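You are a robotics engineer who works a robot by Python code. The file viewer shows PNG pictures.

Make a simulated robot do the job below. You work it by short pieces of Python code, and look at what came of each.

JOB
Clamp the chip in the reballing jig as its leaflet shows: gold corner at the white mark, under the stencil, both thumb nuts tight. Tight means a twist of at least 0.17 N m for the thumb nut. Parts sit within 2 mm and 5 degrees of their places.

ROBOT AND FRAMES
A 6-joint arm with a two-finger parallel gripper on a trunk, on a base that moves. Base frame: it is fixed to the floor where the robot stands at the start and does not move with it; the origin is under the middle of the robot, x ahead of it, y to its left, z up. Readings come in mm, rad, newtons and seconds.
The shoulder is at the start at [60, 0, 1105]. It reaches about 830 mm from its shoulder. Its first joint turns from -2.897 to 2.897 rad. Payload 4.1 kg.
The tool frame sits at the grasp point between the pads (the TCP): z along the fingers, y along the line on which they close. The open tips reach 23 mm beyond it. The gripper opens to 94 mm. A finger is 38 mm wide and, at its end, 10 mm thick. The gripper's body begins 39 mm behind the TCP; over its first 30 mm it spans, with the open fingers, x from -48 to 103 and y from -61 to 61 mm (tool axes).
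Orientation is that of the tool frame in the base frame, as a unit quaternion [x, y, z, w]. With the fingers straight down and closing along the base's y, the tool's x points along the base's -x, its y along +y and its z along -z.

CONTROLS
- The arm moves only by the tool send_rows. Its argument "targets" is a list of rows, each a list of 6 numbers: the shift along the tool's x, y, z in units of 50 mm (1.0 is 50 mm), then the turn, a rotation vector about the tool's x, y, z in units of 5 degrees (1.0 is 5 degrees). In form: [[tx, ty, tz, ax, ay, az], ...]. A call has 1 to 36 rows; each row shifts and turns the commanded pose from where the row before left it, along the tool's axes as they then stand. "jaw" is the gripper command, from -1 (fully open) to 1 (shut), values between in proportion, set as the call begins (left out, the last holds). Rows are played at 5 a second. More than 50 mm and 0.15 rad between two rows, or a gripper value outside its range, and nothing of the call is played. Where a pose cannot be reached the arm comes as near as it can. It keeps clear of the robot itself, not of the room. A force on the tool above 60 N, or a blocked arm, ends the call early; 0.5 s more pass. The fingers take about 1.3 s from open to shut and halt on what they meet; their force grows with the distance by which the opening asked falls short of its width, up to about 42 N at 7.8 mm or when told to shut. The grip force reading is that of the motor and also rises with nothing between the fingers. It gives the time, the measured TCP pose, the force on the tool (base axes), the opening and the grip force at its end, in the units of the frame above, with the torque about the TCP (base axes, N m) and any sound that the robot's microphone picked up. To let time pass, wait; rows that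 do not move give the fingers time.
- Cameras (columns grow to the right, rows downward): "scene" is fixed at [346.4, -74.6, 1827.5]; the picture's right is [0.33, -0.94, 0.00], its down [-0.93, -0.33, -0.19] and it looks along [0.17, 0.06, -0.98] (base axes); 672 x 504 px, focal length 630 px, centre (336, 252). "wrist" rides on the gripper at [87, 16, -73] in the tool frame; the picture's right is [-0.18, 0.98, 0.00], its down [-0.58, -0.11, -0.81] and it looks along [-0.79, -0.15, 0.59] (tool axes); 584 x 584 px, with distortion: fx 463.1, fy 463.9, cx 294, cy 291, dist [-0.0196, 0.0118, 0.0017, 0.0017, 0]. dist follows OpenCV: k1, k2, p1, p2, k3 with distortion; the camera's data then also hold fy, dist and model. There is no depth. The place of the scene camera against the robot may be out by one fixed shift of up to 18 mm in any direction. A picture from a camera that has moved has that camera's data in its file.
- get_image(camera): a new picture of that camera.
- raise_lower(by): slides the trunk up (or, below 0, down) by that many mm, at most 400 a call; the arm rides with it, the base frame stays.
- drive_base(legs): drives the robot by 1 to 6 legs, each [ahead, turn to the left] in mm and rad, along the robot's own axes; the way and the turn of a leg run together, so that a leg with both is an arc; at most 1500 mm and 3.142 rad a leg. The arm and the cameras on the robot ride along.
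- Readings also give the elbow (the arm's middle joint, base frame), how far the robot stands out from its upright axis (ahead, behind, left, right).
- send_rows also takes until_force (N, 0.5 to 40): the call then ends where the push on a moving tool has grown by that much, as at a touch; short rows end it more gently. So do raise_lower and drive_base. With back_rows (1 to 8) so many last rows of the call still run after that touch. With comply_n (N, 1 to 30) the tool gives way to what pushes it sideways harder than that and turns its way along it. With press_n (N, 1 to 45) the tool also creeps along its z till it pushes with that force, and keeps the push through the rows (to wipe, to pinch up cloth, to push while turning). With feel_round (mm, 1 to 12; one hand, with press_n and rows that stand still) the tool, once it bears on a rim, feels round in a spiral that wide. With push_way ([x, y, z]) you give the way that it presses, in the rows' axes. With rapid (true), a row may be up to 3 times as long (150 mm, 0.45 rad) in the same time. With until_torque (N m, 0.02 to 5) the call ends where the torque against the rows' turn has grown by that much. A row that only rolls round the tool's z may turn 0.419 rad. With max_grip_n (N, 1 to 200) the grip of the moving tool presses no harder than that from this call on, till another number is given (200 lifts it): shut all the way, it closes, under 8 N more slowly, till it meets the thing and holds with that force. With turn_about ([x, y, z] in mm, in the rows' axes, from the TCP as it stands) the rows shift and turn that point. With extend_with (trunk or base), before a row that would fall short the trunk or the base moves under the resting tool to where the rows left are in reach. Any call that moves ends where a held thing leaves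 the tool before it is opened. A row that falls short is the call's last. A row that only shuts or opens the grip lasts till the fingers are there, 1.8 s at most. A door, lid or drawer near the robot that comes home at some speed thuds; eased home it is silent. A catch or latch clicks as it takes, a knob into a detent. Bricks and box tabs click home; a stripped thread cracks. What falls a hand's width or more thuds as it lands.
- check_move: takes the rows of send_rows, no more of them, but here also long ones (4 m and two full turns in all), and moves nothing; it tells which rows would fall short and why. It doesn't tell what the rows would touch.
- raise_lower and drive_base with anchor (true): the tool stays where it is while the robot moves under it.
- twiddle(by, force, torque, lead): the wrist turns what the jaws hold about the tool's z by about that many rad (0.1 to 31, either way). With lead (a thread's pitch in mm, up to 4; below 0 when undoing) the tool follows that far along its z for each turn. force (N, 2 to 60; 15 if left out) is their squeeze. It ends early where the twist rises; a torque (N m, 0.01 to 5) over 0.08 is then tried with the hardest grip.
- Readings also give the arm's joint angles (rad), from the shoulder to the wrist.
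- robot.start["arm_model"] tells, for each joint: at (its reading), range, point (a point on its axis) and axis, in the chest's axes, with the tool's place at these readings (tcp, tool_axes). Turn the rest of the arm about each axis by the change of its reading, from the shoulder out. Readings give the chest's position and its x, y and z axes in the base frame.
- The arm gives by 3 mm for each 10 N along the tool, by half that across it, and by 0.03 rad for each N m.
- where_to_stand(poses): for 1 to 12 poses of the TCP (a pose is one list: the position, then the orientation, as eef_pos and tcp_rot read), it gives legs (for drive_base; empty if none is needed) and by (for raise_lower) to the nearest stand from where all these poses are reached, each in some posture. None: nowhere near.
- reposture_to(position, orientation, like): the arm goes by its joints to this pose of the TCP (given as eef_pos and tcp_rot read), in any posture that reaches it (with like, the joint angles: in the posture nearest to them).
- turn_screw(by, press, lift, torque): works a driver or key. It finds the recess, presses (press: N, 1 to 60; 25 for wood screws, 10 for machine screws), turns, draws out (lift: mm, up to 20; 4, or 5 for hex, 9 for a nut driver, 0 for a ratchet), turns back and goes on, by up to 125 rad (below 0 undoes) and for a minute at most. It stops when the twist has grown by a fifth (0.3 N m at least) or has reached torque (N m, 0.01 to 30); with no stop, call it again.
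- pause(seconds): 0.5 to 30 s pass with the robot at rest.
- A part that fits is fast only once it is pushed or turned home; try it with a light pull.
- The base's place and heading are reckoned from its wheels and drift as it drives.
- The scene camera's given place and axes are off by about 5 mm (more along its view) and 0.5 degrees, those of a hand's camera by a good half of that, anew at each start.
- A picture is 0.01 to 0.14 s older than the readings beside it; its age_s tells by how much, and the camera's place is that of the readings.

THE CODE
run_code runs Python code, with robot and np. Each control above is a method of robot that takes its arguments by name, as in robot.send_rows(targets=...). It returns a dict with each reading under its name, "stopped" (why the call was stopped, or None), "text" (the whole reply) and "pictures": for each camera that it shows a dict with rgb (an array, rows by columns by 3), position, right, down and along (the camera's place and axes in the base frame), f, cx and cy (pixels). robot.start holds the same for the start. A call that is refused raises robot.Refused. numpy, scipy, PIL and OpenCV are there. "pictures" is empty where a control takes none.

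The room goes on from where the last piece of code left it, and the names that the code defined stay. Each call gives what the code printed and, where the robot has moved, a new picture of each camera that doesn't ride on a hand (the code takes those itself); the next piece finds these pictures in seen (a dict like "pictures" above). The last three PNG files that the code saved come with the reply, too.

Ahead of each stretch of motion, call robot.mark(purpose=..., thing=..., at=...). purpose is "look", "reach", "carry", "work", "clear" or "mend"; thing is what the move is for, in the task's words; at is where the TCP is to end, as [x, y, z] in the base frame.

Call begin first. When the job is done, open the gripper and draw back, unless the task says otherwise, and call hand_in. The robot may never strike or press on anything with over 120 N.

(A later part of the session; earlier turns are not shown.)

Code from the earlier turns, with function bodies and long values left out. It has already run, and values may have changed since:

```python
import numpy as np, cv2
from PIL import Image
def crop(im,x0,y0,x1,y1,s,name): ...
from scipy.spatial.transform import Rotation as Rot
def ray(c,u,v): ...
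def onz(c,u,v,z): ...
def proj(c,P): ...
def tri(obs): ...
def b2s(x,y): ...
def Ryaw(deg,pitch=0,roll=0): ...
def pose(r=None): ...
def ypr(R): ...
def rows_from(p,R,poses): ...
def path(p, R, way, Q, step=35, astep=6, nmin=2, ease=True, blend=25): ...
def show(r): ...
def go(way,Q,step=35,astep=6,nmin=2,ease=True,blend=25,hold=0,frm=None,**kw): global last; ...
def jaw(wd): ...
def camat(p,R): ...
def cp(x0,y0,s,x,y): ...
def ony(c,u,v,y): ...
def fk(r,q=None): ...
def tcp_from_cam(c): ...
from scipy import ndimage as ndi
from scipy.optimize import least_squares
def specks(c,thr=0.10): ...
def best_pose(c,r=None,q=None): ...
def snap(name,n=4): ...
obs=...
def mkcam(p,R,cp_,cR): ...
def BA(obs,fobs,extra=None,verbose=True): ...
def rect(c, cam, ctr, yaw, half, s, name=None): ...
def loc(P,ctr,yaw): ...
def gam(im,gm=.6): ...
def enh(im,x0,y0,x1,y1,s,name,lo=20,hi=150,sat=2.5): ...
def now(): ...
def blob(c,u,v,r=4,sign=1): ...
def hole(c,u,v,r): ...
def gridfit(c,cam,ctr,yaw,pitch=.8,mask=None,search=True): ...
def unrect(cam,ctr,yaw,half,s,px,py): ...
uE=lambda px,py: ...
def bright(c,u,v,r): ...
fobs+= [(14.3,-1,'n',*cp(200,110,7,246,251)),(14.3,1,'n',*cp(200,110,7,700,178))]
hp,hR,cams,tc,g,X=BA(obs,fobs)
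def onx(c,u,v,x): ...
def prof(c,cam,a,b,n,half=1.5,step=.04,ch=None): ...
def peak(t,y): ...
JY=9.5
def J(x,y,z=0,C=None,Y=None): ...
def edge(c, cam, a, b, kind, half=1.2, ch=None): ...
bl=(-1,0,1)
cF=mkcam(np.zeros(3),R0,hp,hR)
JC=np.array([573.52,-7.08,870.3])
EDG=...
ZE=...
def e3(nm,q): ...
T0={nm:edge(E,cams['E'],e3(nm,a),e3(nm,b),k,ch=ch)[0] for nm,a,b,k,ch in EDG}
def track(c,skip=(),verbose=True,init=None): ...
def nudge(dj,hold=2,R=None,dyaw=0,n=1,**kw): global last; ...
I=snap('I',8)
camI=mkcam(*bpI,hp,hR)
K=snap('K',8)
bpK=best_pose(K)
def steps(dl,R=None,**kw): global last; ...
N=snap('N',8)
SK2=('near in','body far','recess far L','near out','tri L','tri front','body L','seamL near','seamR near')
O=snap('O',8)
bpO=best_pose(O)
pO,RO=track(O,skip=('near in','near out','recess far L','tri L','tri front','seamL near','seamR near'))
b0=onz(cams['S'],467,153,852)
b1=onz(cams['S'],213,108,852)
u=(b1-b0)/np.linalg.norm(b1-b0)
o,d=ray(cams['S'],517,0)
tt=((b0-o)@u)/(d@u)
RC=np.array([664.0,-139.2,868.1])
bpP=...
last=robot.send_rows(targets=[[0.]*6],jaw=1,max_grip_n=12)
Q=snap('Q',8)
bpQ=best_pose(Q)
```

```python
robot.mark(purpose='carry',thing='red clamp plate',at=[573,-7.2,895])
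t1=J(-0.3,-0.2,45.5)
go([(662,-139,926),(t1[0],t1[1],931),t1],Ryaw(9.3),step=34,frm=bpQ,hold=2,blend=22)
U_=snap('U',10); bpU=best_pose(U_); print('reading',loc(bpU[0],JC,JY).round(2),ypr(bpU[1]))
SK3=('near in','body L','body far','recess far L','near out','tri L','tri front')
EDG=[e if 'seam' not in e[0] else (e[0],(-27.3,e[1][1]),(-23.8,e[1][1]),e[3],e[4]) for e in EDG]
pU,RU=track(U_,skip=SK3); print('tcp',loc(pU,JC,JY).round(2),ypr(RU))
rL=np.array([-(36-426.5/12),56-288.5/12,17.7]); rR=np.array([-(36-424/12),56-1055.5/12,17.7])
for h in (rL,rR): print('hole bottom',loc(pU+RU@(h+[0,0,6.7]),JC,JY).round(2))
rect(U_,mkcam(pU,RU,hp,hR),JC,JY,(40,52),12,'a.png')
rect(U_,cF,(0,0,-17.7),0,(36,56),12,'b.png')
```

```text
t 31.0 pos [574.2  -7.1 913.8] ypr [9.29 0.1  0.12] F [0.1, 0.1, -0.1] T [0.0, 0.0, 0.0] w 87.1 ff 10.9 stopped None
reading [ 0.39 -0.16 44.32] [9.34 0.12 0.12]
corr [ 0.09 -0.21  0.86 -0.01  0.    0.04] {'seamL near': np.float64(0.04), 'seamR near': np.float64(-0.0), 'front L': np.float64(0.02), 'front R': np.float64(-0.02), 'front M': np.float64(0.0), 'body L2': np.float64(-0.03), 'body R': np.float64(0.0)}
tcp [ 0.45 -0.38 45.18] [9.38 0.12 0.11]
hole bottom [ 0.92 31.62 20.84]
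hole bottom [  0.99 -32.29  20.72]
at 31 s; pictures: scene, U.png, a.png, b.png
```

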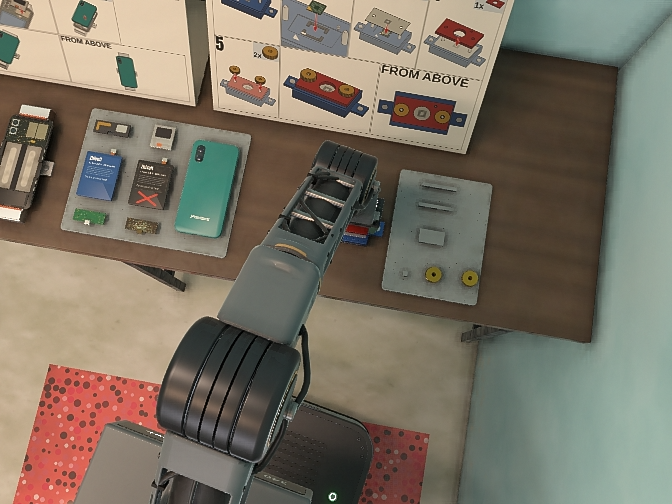

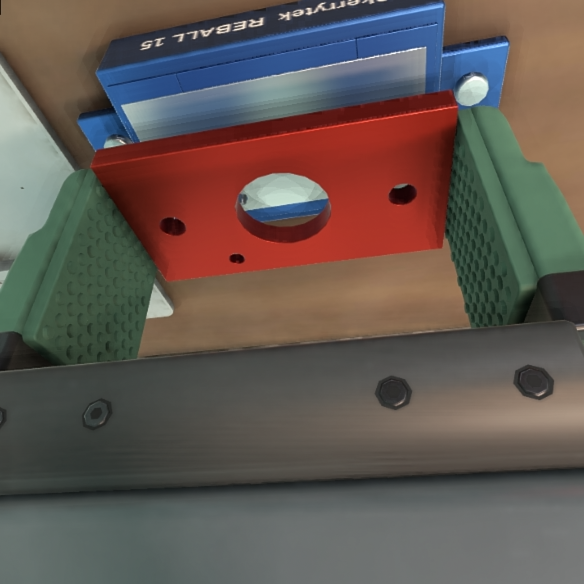

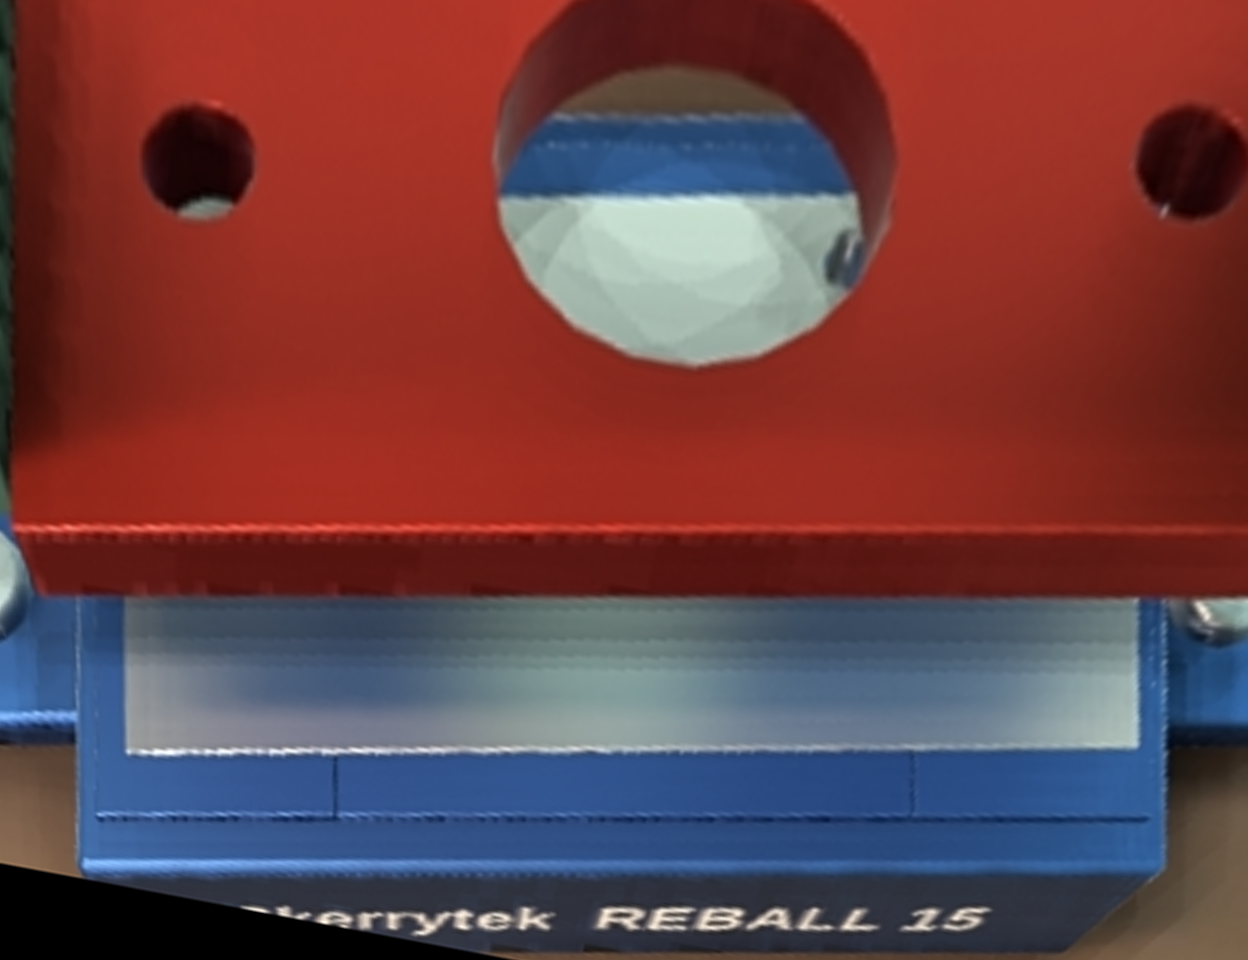

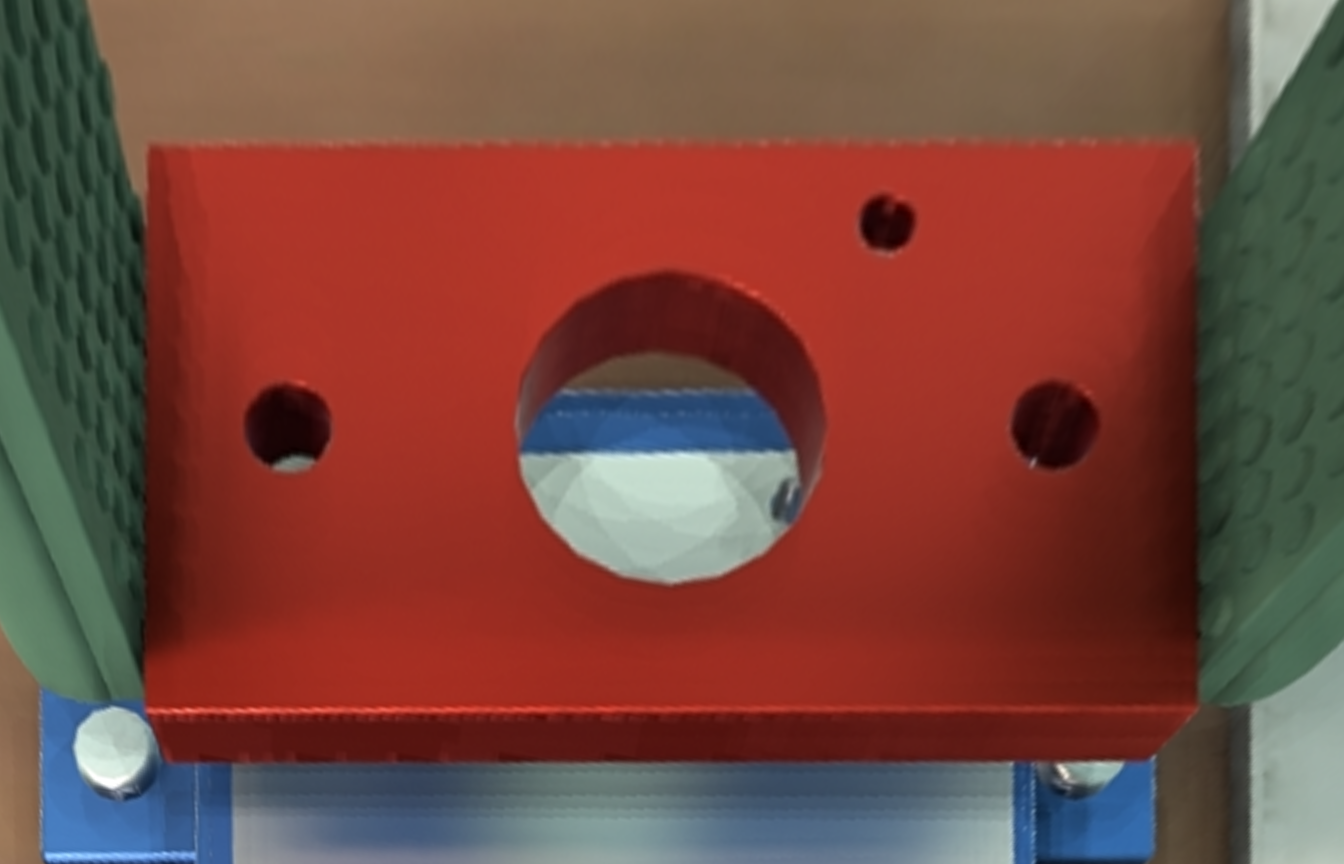

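```python
steps([[-0.85,0.45,-1.2],[0,0,-1.5],[0,0,-2],[0,0,-3.5],[0,0,-4],[0,0,-3.5],[0,0,-2.2],[0,0,-1.5],[0,0,-1.0],[0,0,-0.7]],until_force=5)
V=snap('V',8); bpV=best_pose(V); print('reading',loc(bpV[0],JC,JY).round(2))
try:
    pV,RV=track(V,skip=SK3+('seamL near','seamR near')); print('tcp',loc(pV,JC,JY).round(2),ypr(RV))
except Exception as e: print(e)
rect(V,cF,(0,0,-17.7),0,(40,56),12,'b.png')
```

```text
t 33.2 pos [572.1  -7.2 895.6] ypr [ 9.4   0.13 -0.22] F [-0.2, 0.2, 0.9] T [0.11, -0.01, 0.04] w 87.1 ff 11.3 stopped None
reading [-0.42  0.98 25.61]
corr [ 0.01 -0.26  0.21 -0.    0.    0.  ] {'front L': np.float64(-0.0), 'front R': np.float64(-0.0), 'front M': np.float64(0.01), 'body L2': np.float64(-0.0), 'body R': np.float64(0.0)}
tcp [-0.46  0.72 25.82] [ 9.41 -0.04 -0.29]
at 33 s; pictures: scene, V.png, b.png
```

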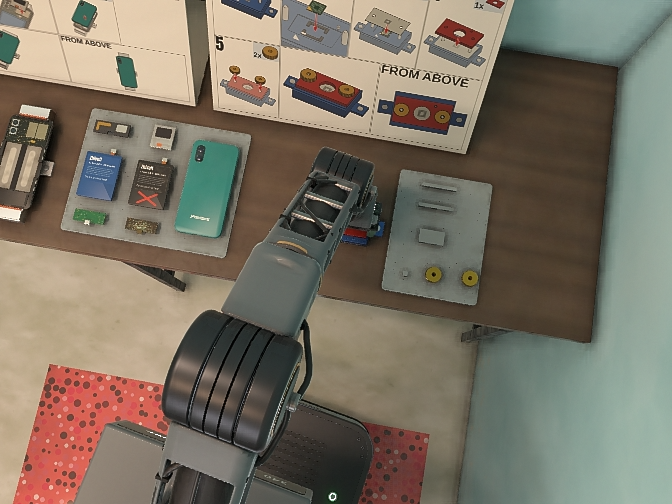

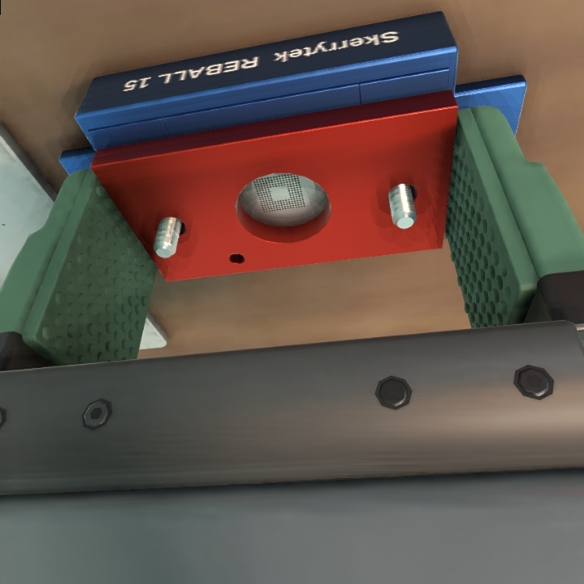

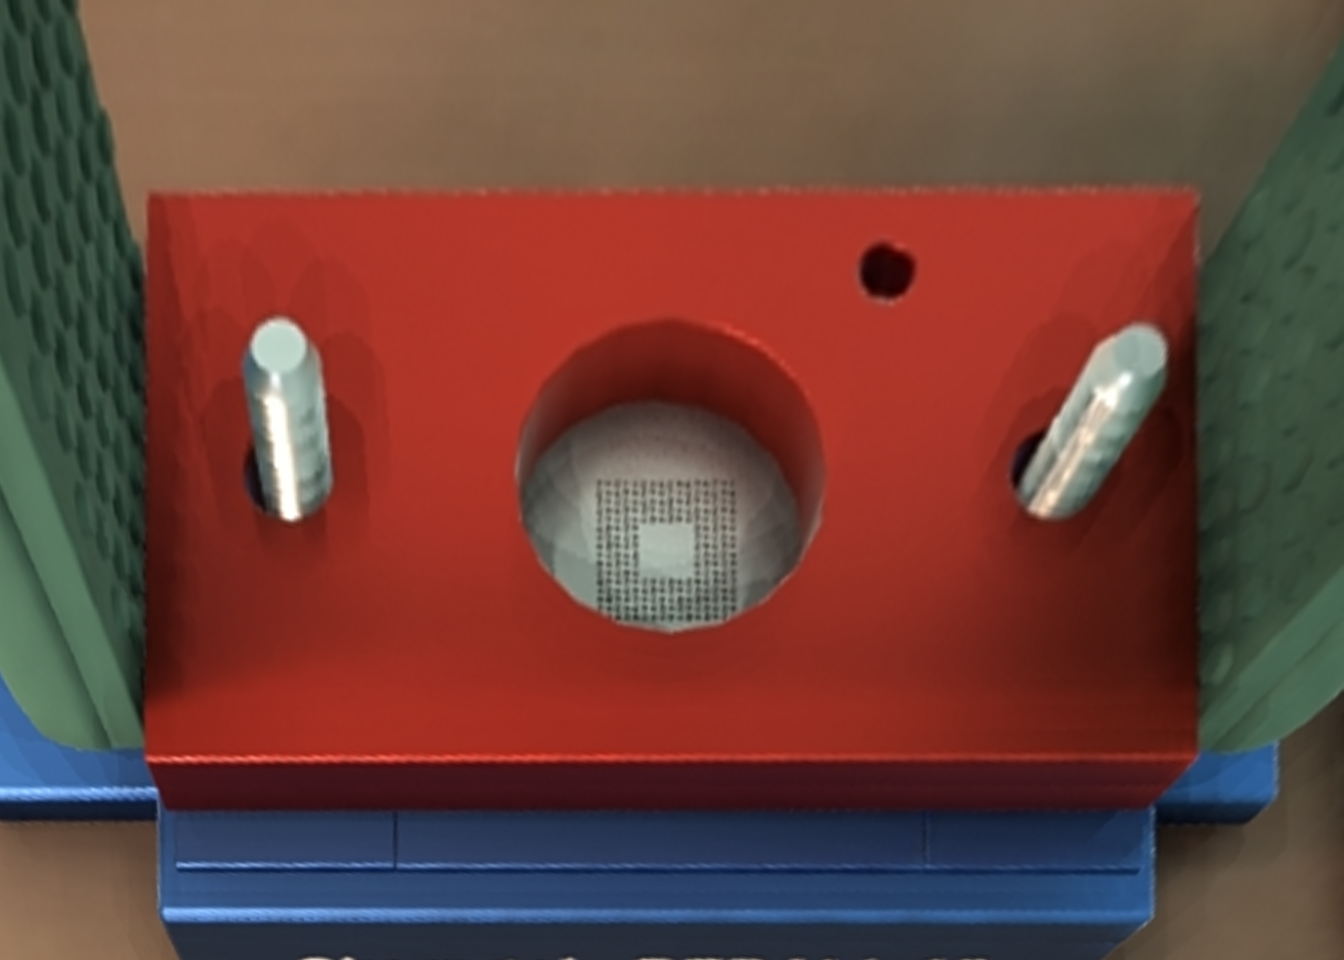

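```python
robot.mark(purpose='clear',thing='red clamp plate',at=[572,-15,920])
last=robot.send_rows(targets=[[0.]*6],jaw=-1); show(last)
W_=snap('W',8); pW,RW=track(W_,skip=SK3+('seamL near','seamR near')); print('tcp',loc(pW,JC,JY).round(2),ypr(RW))
camW=mkcam(pW,RW,hp,hR)
rect(W_,camW,JC+[0,0,7.5],JY,(40,52),12,'a.png')
```

```text
t 34.0 pos [573.1  -6.8 895.3] ypr [ 9.4   0.01 -0.11] F [0.4, 0.3, 0.5] T [0.0, 0.01, -0.02] w 93.4 ff 0.1 stopped None
corr [-0.21  0.23  0.38  0.02  0.01 -0.04] {'front L': np.float64(-0.04), 'front R': np.float64(0.01), 'front M': np.float64(0.03), 'body L2': np.float64(-0.01), 'body R': np.float64(0.0)}
tcp [-0.61  0.87 24.76] [ 9.42 -0.05 -0.16]
at 34 s; pictures: scene, W.png, a.png
```

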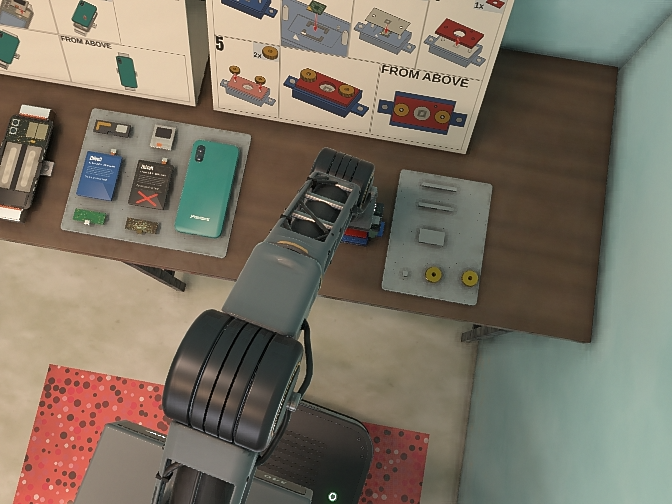

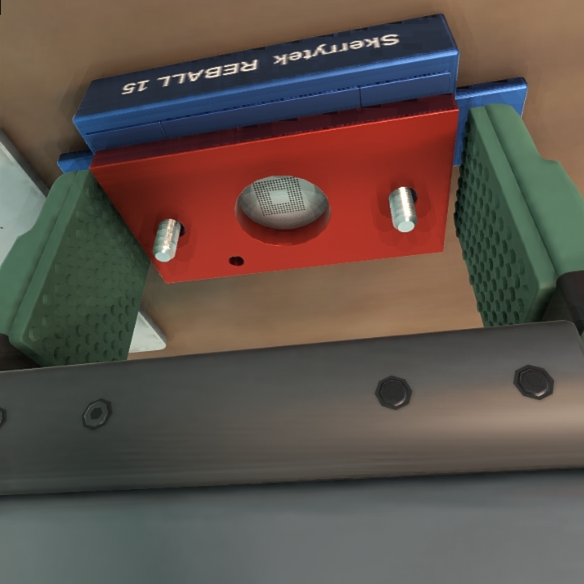

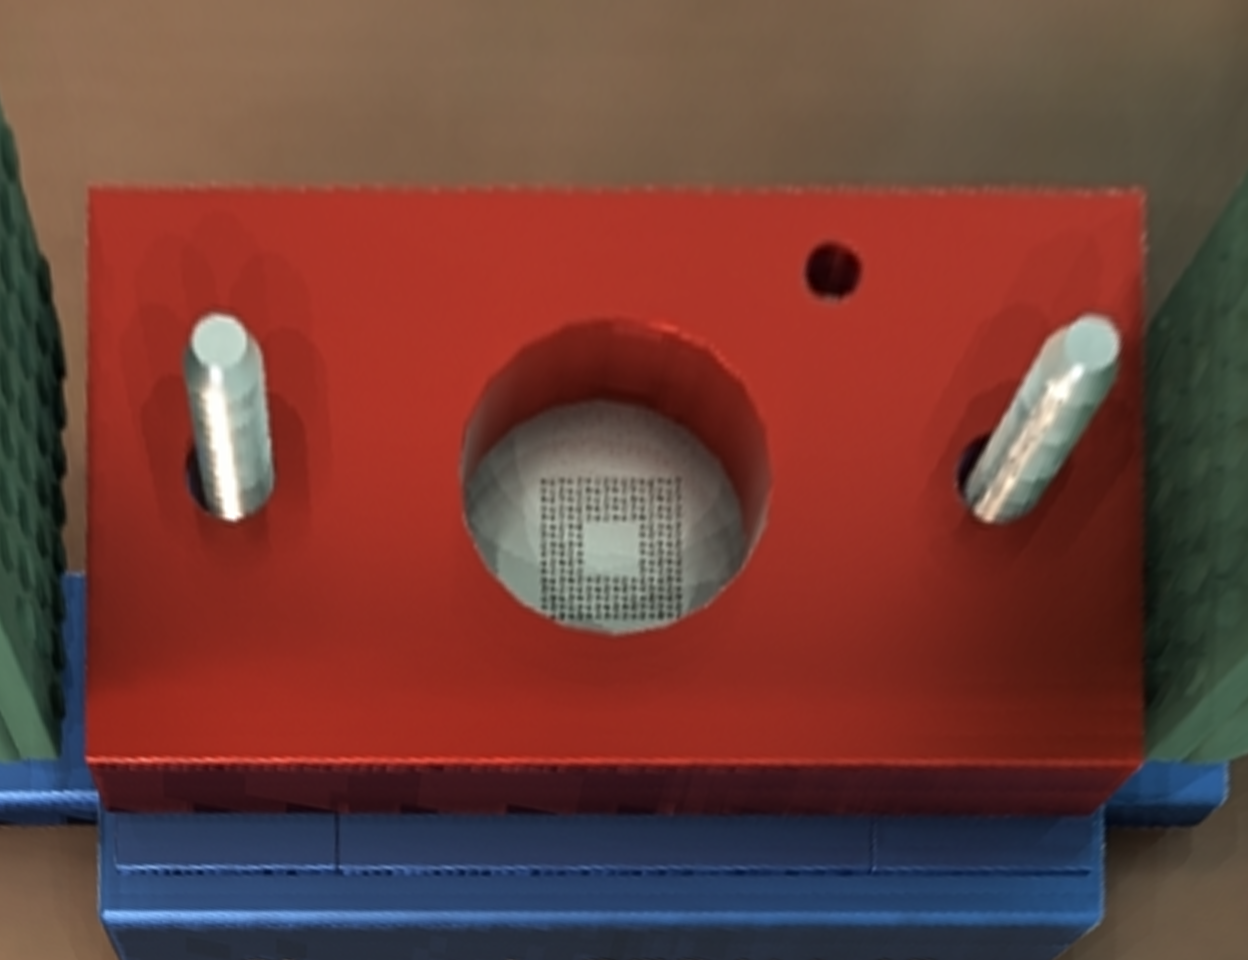

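```python
uvL=unrect(camW,JC+[0,0,7.5],JY,(40,52),12,219,341); uvR=unrect(camW,JC+[0,0,7.5],JY,(40,52),12,1093,343)
print(loc(onz(camW,*uvL,JC[2]+18.2),JC,JY).round(2),loc(onz(camW,*uvR,JC[2]+18.2),JC,JY).round(2))
robot.mark(purpose='clear',thing='red clamp plate',at=[571,-16,922])
go([(573,-6.3,916),(571,-16,923)],Ryaw(9.45),step=18,frm=(pW,RW),blend=8)
robot.mark(purpose='reach',thing='thumb nut',at=[539.9,-171.1,882])
go([(543,-155,922),(539.9,-171.1,908),(539.9,-171.1,896)],Ryaw(9.5),step=36,frm=now(),jaw=jaw(40),hold=1)
Y1=snap('Y1',8); bpY=best_pose(Y1); print(bpY[0].round(2),ypr(bpY[1]))
rect(Y1,cF,(0,0,867.2-bpY[0][2]),0,(26,26),22,'a.png')
```

```text
[ 0.08 32.15 18.2 ] [ -0.06 -32.18  18.2 ]
t 35.0 pos [570.9 -16.1 922.6] ypr [ 9.4   0.01 -0.11] F [0.1, -0.3, 0.5] T [-0.05, 0.02, 0.0] w 93.4 ff 0.1 stopped None
t 37.0 pos [ 539.9 -170.1  895.6] ypr [9.64 0.23 0.02] F [0.2, -0.3, 0.2] T [-0.03, -0.01, 0.02] w 69.5 ff 0.0 stopped None
[ 540.4  -170.    895.87] [ 9.63  0.23 -0.01]
at 38 s; pictures: scene, Y1.png, a.png
```

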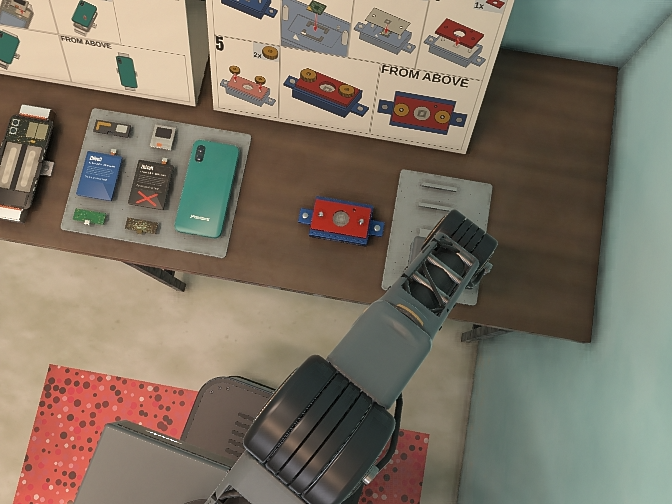

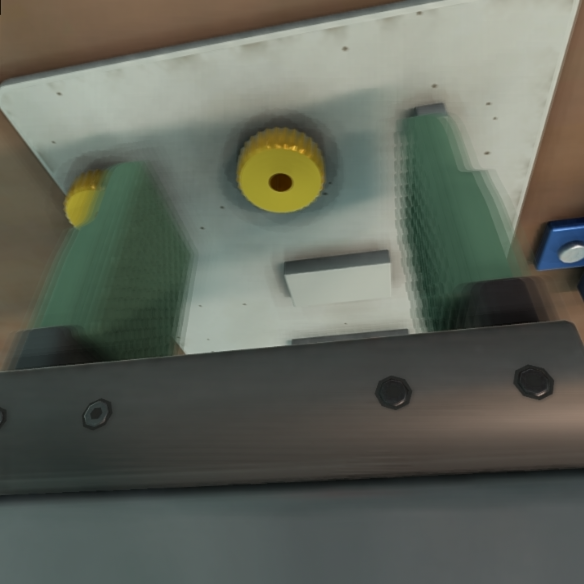

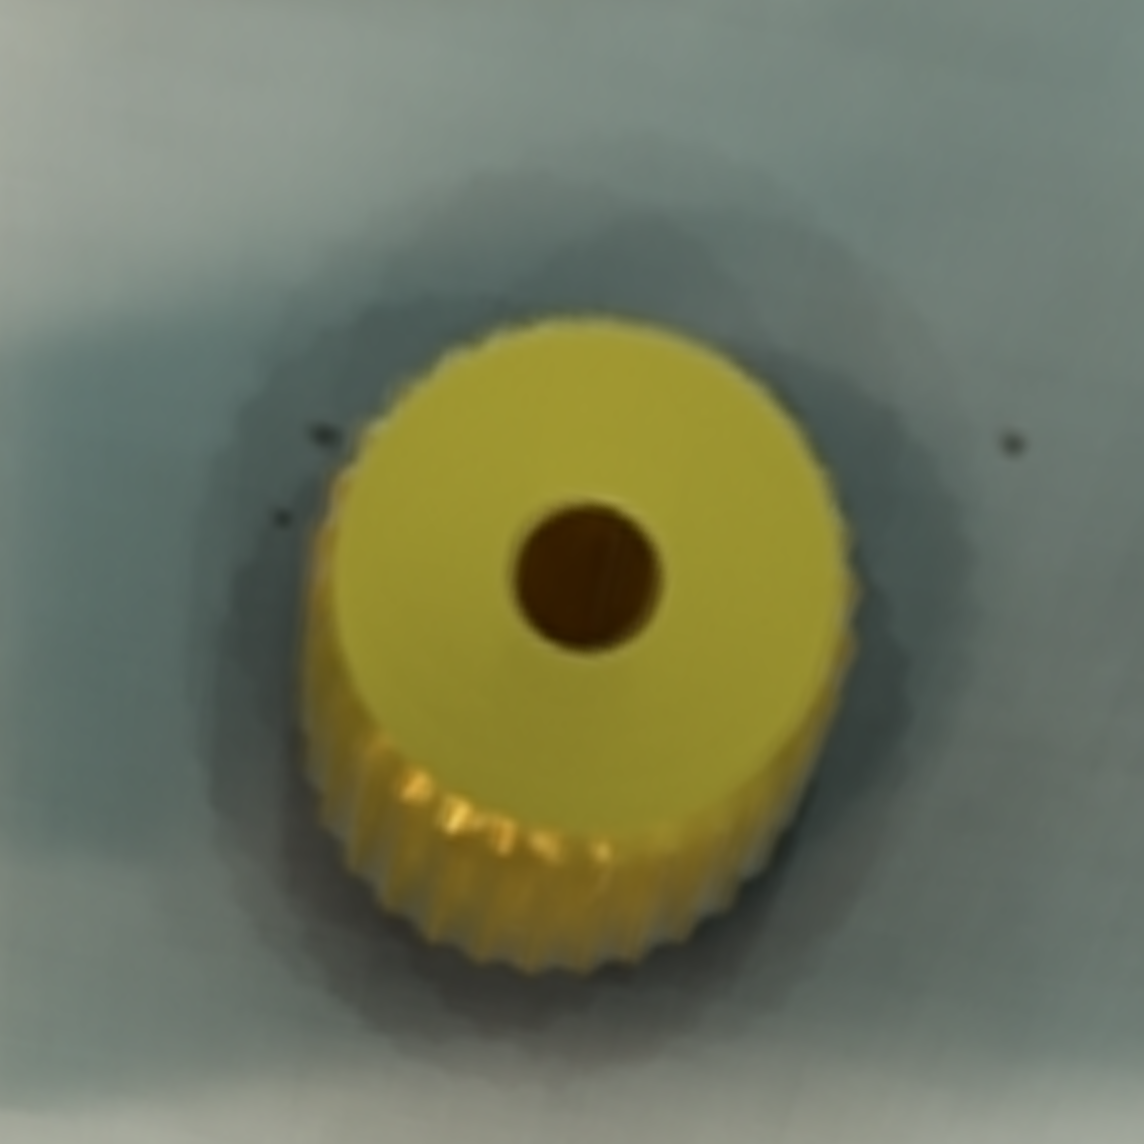

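```python
Y1=snap('Y1',8); bpY=best_pose(Y1); camY=mkcam(*bpY,hp,hR)
def circ(c,cam,ctr,r0,kind='up',ch=None,half=1.2,angs=np.arange(0,360,10)):
    # fit a horizontal circle at height ctr[2]
    ctr=np.array(ctr,float)
    g_=c['rgb'].astype(float); g_=g_.mean(2) if ch is None else g_@np.array(ch,float); sp=ndi.spline_filter(g_,3)
    for it in range(3):
        pts=[]; t=np.arange(-half,half+1e-6,.04)
        for a in np.radians(angs):
            y=0
            for da in (-.05,0,.05):
                d=np.array([np.cos(a+da),np.sin(a+da),0]); uv=proj(cam,ctr+d*(r0+t)[:,None]); y=y+ndi.map_coordinates(sp,[uv[:,1],uv[:,0]],order=3,prefilter=False)
            gr=np.gradient(y)*(1 if kind=='up' else -1); o=t[np.argmax(gr)]; pts.append(ctr[:2]+(r0+o)*np.array([np.cos(a),np.sin(a)]))
        pts=np.array(pts); s=least_squares(lambda x:np.linalg.norm(pts-x[:2],axis=1)-x[2],np.r_[ctr[:2],r0],loss='soft_l1',f_scale=.08)
        ctr[:2]=s.x[:2]; r0=s.x[2]; half=.7
    return ctr,r0,np.abs(s.fun).mean()
cn,rn,e=circ(Y1,camY,(540.2,-170.8,867.2),3.3,ch=(0,1,0)); print(cn.round(2),rn,e)
obs['nut1']['Y1']=(*proj(camY,cn)[0],.2)
sp_=specks(Y1)
for k in [k for k in X if k[0]=='m']:
    uv=proj(camY,X[k])[0]; d=[np.hypot(u-uv[0],v-uv[1]) for u,v,_ in sp_]; j=int(np.argmin(d))
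    if d[j]<5: obs[k]['Y1']=(sp_[j][0],sp_[j][1],.2); print(k,round(d[j],1))
_=BA(obs,fobs,verbose=False); X2=_[5]; tc2=_[3]
print('nut1',X2['nut1'].round(2),'nut2',X2['nut2'].round(2),'mat',_[4][0].round(2),'tcp',tc2['Y1'][0].round(2),'hp',_[0].round(2))
print('nut in tool',(tc2['Y1'][1].T@(X2['nut1']-tc2['Y1'][0])).round(2))
crop(Y1['rgb'],220,110,350,230,8,'a.png')
```

```text
[ 539.88 -170.56  867.2 ] 3.3326815883074072 0.020941767749335167
m1 2.5
m2 2.2
m3 2.3
m4 1.8
m5 1.8
m7 1.9
m11 2.5
nut1 [ 539.75 -170.86  867.57] nut2 [ 553.5  -225.83  867.02] mat 854.21 tcp [ 540.5  -170.33  895.92] hp [ 85.96  19.07 -74.56]
nut in tool [ 0.72 -0.4  28.35]
at 38 s; pictures: Y1.png, a.png
```

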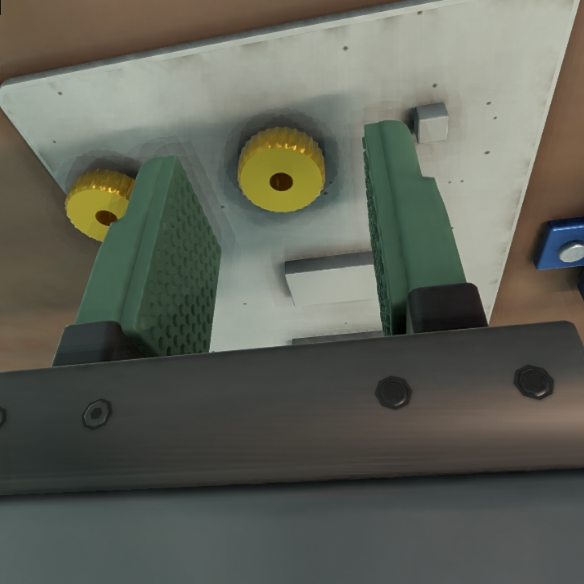

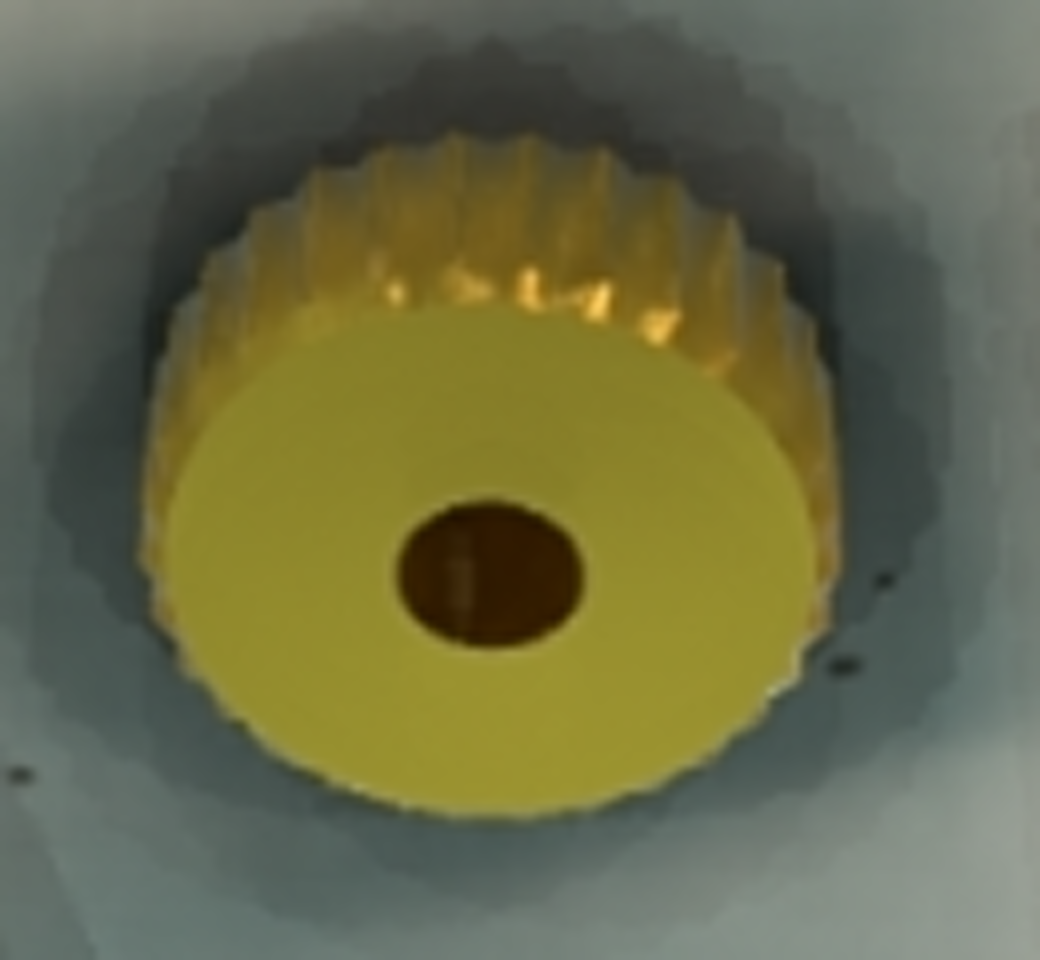

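```python
def nut_in_tool(c,z,guess=(0,0)):
    cn,rn,e=circ(c,cF,(guess[0],guess[1],-z),3.3,ch=(0,1,0),half=2.0)
    c2,r2,e2=circ(c,cF,cn,11.7,'down',ch=(.5,.5,-1),half=1.0,angs=np.r_[np.arange(-40,41,8)])
    return cn,rn,e
nudge([-0.55,-0.45,-14.6],hold=1,n=3)
Z1=snap('Z1',6); bpZ=best_pose(Z1); print(bpZ[0].round(2))
# hand height from the specks on the mat
def by_specks(c,Xs):
    p,R=best_pose(c); cm=mkcam(p,R,hp,hR); sp_=specks(c); M=[]
    for k in [k for k in Xs if k[0]=='m']:
        uv=proj(cm,Xs[k])[0]; d=[np.hypot(u-uv[0],v-uv[1]) for u,v,_ in sp_]; j=int(np.argmin(d))
        if d[j]<6: M.append((Xs[k],sp_[j][:2]))
    def res(x):
        cm=mkcam(p+x[:3],Rot.from_rotvec(np.radians(x[3:])).as_matrix()@R,hp,hR)
        return np.r_[np.ravel([(proj(cm,P)[0]-uv)/.25 for P,uv in M]),x[:3]/.6,x[3:]/.08]
    s=least_squares(res,np.zeros(6),loss='soft_l1'); print(len(M),'specks',s.x.round(2),round(s.cost,1))
    return p+s.x[:3],Rot.from_rotvec(np.radians(s.x[3:])).as_matrix()@R
pZ,RZ=by_specks(Z1,X2); print(pZ.round(2),ypr(RZ))
cmZ=mkcam(pZ,RZ,hp,hR); cn,rn,e=circ(Z1,cmZ,(539.9,-170.9,867.4),3.3,ch=(0,1,0),half=2); print(cn.round(2),rn,e)
print('tri',tri([(_[2]['Y1'],*obs['nut1']['Y1'][:2]),(cmZ,*proj(cmZ,cn)[0])]))
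print('nut in tool',(RZ.T@(cn-pZ)).round(2))
```

```text
t 40.0 pos [ 539.7 -171.8  880.7] ypr [9.64 0.23 0.02] F [-0.1, -0.2, -0.5] T [-0.03, 0.0, 0.01] w 41.4 ff 0.1 stopped None
[ 539.76 -171.73  880.69]
6 specks [-0.18  0.14  0.09  0.    0.    0.04] 0.4
[ 539.59 -171.59  880.79] [9.65 0.31 0.04]
[ 539.87 -170.92  867.4 ] 3.3218050612125047 0.02551716452872399
tri (array([ 540.08136575, -170.9052637 ,  867.18214923]), [0.02, 0.02])
nut in tool [-0.46  0.61 13.38]
at 40 s; pictures: scene, Z1.png
```

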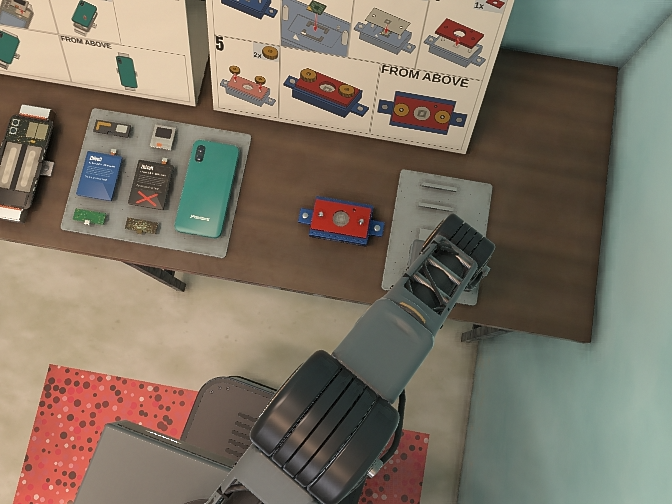

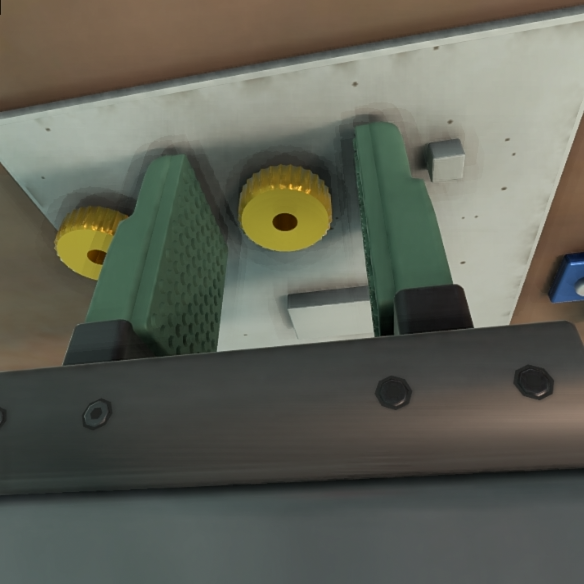

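```python
last=robot.send_rows(targets=[[0.]*6],jaw=1,max_grip_n=15); show(last)
if not 21<last['width']<27:
    last=robot.send_rows(targets=[[0.]*6]*3); show(last)
Z2=snap('Z2',4)
cn,rn,e=circ(Z2,cF,(0.5,0,-13.5),3.3,ch=(0,1,0),half=2); print('nut in hand',cn.round(2),rn,e)
assert 21<last['width']<27 and last['finger_force']>5
NUT=np.array([-cn[0],cn[1],13.5])
robot.mark(purpose='carry',thing='thumb nut',at=[float(v) for v in J(0,32.1,43.5).round(1)])
t1=J(-0.7,32.1,47.8)
go([(540.5,-168,926),(t1[0],t1[1],933),t1],Ryaw(9.5),step=38,frm=now(),hold=2,blend=24)
N1=snap('N1',8); bpN=best_pose(N1); print('reading',loc(bpN[0],JC,JY).round(2),ypr(bpN[1]))
cn,rn,e=circ(N1,cF,cn,3.3,ch=(0,1,0),half=1); print('nut in hand',cn.round(2),rn,e)
rect(N1,mkcam(*bpN,hp,hR),JC,JY,(40,60),11,'a.png')
```

```text
t 42.1 pos [ 540.8 -172.4  881.5] ypr [9.64 0.46 0.04] F [0.7, 0.3, 0.7] T [0.02, -0.01, 0.02] w 24.3 ff 11.6 stopped None
nut in hand [  0.     0.17 -13.5 ] 3.3415647840411635 0.027149325491069312
t 44.6 pos [566.4  23.7 917.9] ypr [ 9.52 -0.1  -0.12] F [-0.6, 0.1, -1.4] T [0.02, -0.02, -0.02] w 24.2 ff 12.1 stopped None
reading [-1.27 32.16 47.59] [ 9.59 -0.13 -0.11]
nut in hand [  0.02   0.17 -13.5 ] 3.3404144384591237 0.027871752789885393
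at 45 s; pictures: scene, Z2.png, N1.png, a.png
```

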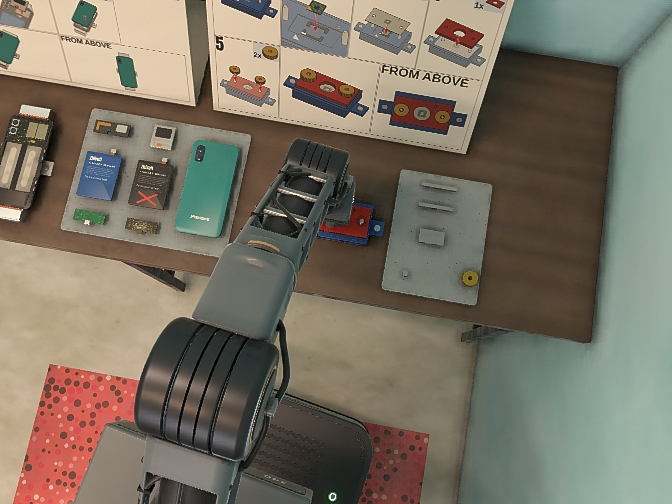

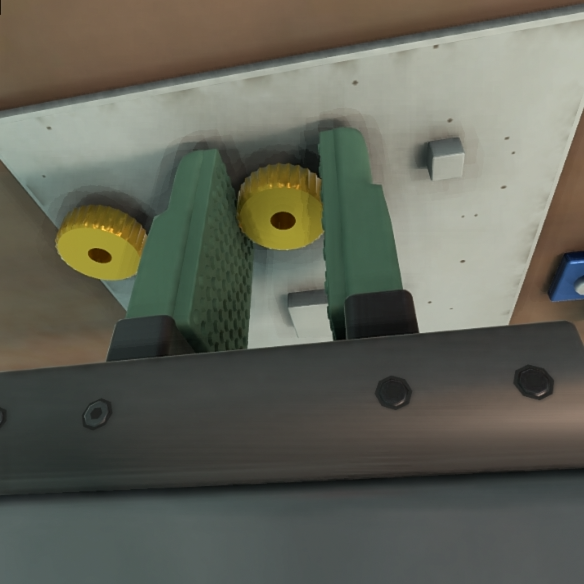

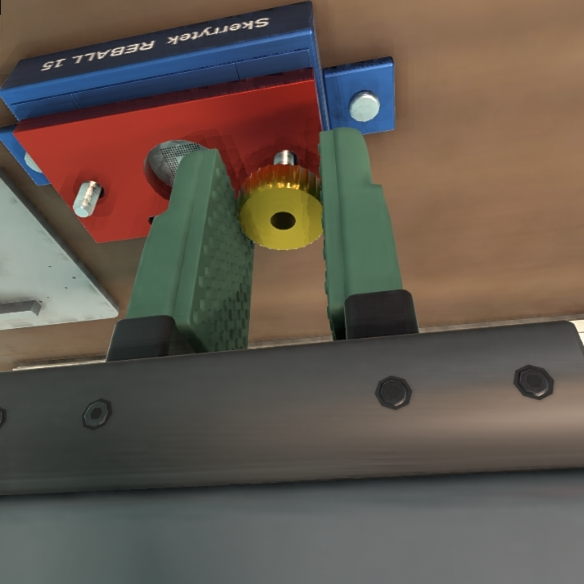

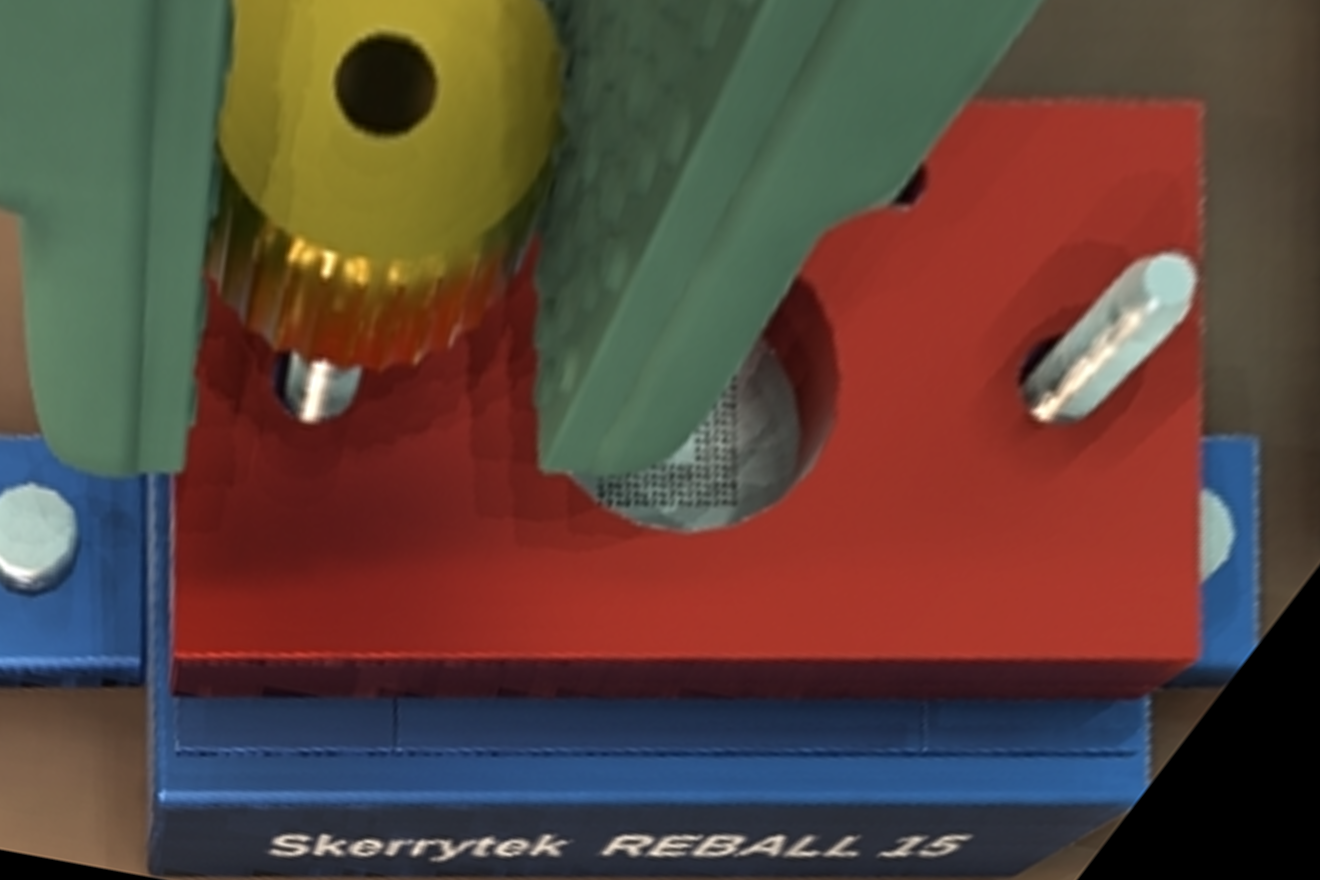

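```python
rd=(1,-.5,-.5)
EDG_old=EDG
NEW=[('p frontL',(-23.5,15),(-23.5,40),'up',None),('p frontR',(-23.5,-40),(-23.5,-15),'up',None),('p L',(-22,44.3),(-13,44.3),'down',rd),('p R',(-22,-43.3),(-12,-43.3),'up',rd),
     ('p R2',(8,-43.3),(22,-43.3),'up',rd),('p farR',(24,-42),(24,-26),'down',rd),('p farL',(24,26),(24,42),'down',rd)]
for e_ in NEW:
    ZE[e_[0]]=7.8; T0[e_[0]]=edge(W_,camW,e3(e_[0],e_[1]),e3(e_[0],e_[2]),e_[3],ch=e_[4])[0]
print({e_[0]:round(T0[e_[0]],2) for e_ in NEW})
EDG=[e_ for e_ in EDG_old if e_[0] in('front L','front R','front M')]+[('seamL near',(-27.5,24),(-25,24),'dark',None),('body L2',(-27,45.4),(-15,45.4),'down',bl)]+NEW
pN1,RN1=track(N1,skip=('p farL',)); print('tcp',loc(pN1,JC,JY).round(2),ypr(RN1))
cmN=mkcam(pN1,RN1,hp,hR)
print('right stud top',loc(onz(cmN,*unrect(mkcam(*bpN,hp,hR),JC,JY,(40,60),11,1166,280),JC[2]+18.2),JC,JY).round(2))
NUT=np.array([0.15,0.15,13.4])
print('nut bottom',loc(pN1+RN1@(NUT+[0,0,13]),JC,JY).round(2))
```

```text
{'p frontL': np.float64(-0.28), 'p frontR': np.float64(-0.47), 'p L': np.float64(0.49), 'p R': np.float64(0.24), 'p R2': np.float64(0.24), 'p farR': np.float64(-0.26), 'p farL': np.float64(0.01)}
corr [ 0.05  0.03  0.41  0.01 -0.    0.02] {'front L': np.float64(0.02), 'front R': np.float64(0.02), 'front M': np.float64(0.02), 'seamL near': np.float64(-0.02), 'body L2': np.float64(0.11), 'p frontL': np.float64(-0.07), 'p frontR': np.float64(0.04), 'p L': np.float64(-0.02), 'p R': np.float64(0.03), 'p R2': np.float64(-0.08), 'p farR': np.float64(-0.06)}
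tcp [-1.22 32.18 48.  ] [ 9.61 -0.14 -0.1 ]
right stud top [ -0.31 -31.8   18.2 ]
nut bottom [-1.3  32.29 21.6 ]
at 45 s; pictures: none, as the robot has not moved
```

```python
steps([[1.1,-0.1,-1.0],[0,0,-1.0],[0,0,-1.0],[0,0,-1.0],[0,0,-1.0],[0,0,-0.8],[0,0,-0.8],[0,0,-0.7],[0,0,-0.7]],until_force=3)
print(last['text'])
N2=snap('N2',8); pN2,RN2=track(N2,skip=('p farL',)); print('tcp',loc(pN2,JC,JY).round(2),ypr(RN2))
cn,rn,e=circ(N2,cF,(0,0.17,-13.5),3.3,ch=(0,1,0),half=1); print('nut in hand',cn.round(2),rn,e)
print('nut bottom',loc(pN2+RN2@(NUT+[0,0,13]),JC,JY).round(2))
crop(N2['rgb'],200,110,380,270,6,'a.png')
```

```text
t 46.2 pos [568.9  23.9 915.8] ypr [ 9.64 -0.1  -0.12] F [-1.1, -0.2, 0.1] T [0.02, 0.05, 0.0] w 24.2 ff 12.2 stopped stopped in row 6: the force on the tool changed by as much as was asked; the commanded pose now lies on the row's line, as far along as the tool got
time: 46.2
eef_pos: [568.9, 23.9, 915.8]
tcp_rot: [-0.084, 0.996, -0.001, 0.001]
wrist_force: [-1.1, -0.2, 0.1]
ft_torque: [0.02, 0.05, 0.0]
width: 24.2
finger_force: 12.2
joint angles: [-0.049, 0.773, 0.0, 1.58, -0.002, 0.787, -0.117]
elbow: [302.8, 11.1, 1303.9]
joints allow a turn about the tool's z of: [3.142, -2.793]
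trunk travel left (down, up): [-535.0, 55.0]
robot x, y, heading: [1.9, 0.4, -0.002]
stands out: [618.0, 255.0, 271.0, 268.0]
chest position: [0.3, 0.0, 1105.4]
chest axes: [[1.0, 0.0, 0.0], [0.0, 1.0, 0.0], [0.0, 0.0, 1.0]]
stopped in row 6: the force on the tool changed by as much as was asked; the commanded pose now lies on the row's line, as far along as the tool got
corr [-0.39  0.15 -0.02  0.02  0.   -0.01] {'front L': np.float64(0.02), 'front R': np.float64(0.01), 'front M': np.float64(0.02), 'seamL near': np.float64(-0.05), 'body L2': np.float64(0.09), 'p frontL': np.float64(-0.07), 'p frontR': np.float64(0.04), 'p L': np.float64(-0.0), 'p R': np.float64(0.04), 'p R2': np.float64(-0.06), 'p farR': np.float64(-0.04)}
tcp [-0.18 32.12 44.49] [ 9.63 -0.11 -0.08]
nut in hand [  0.07   0.16 -13.5 ] 3.3134183167014934 0.02540394979960905
nut bottom [-0.28 32.23 18.09]
at 46 s; pictures: scene, N2.png, a.png
```

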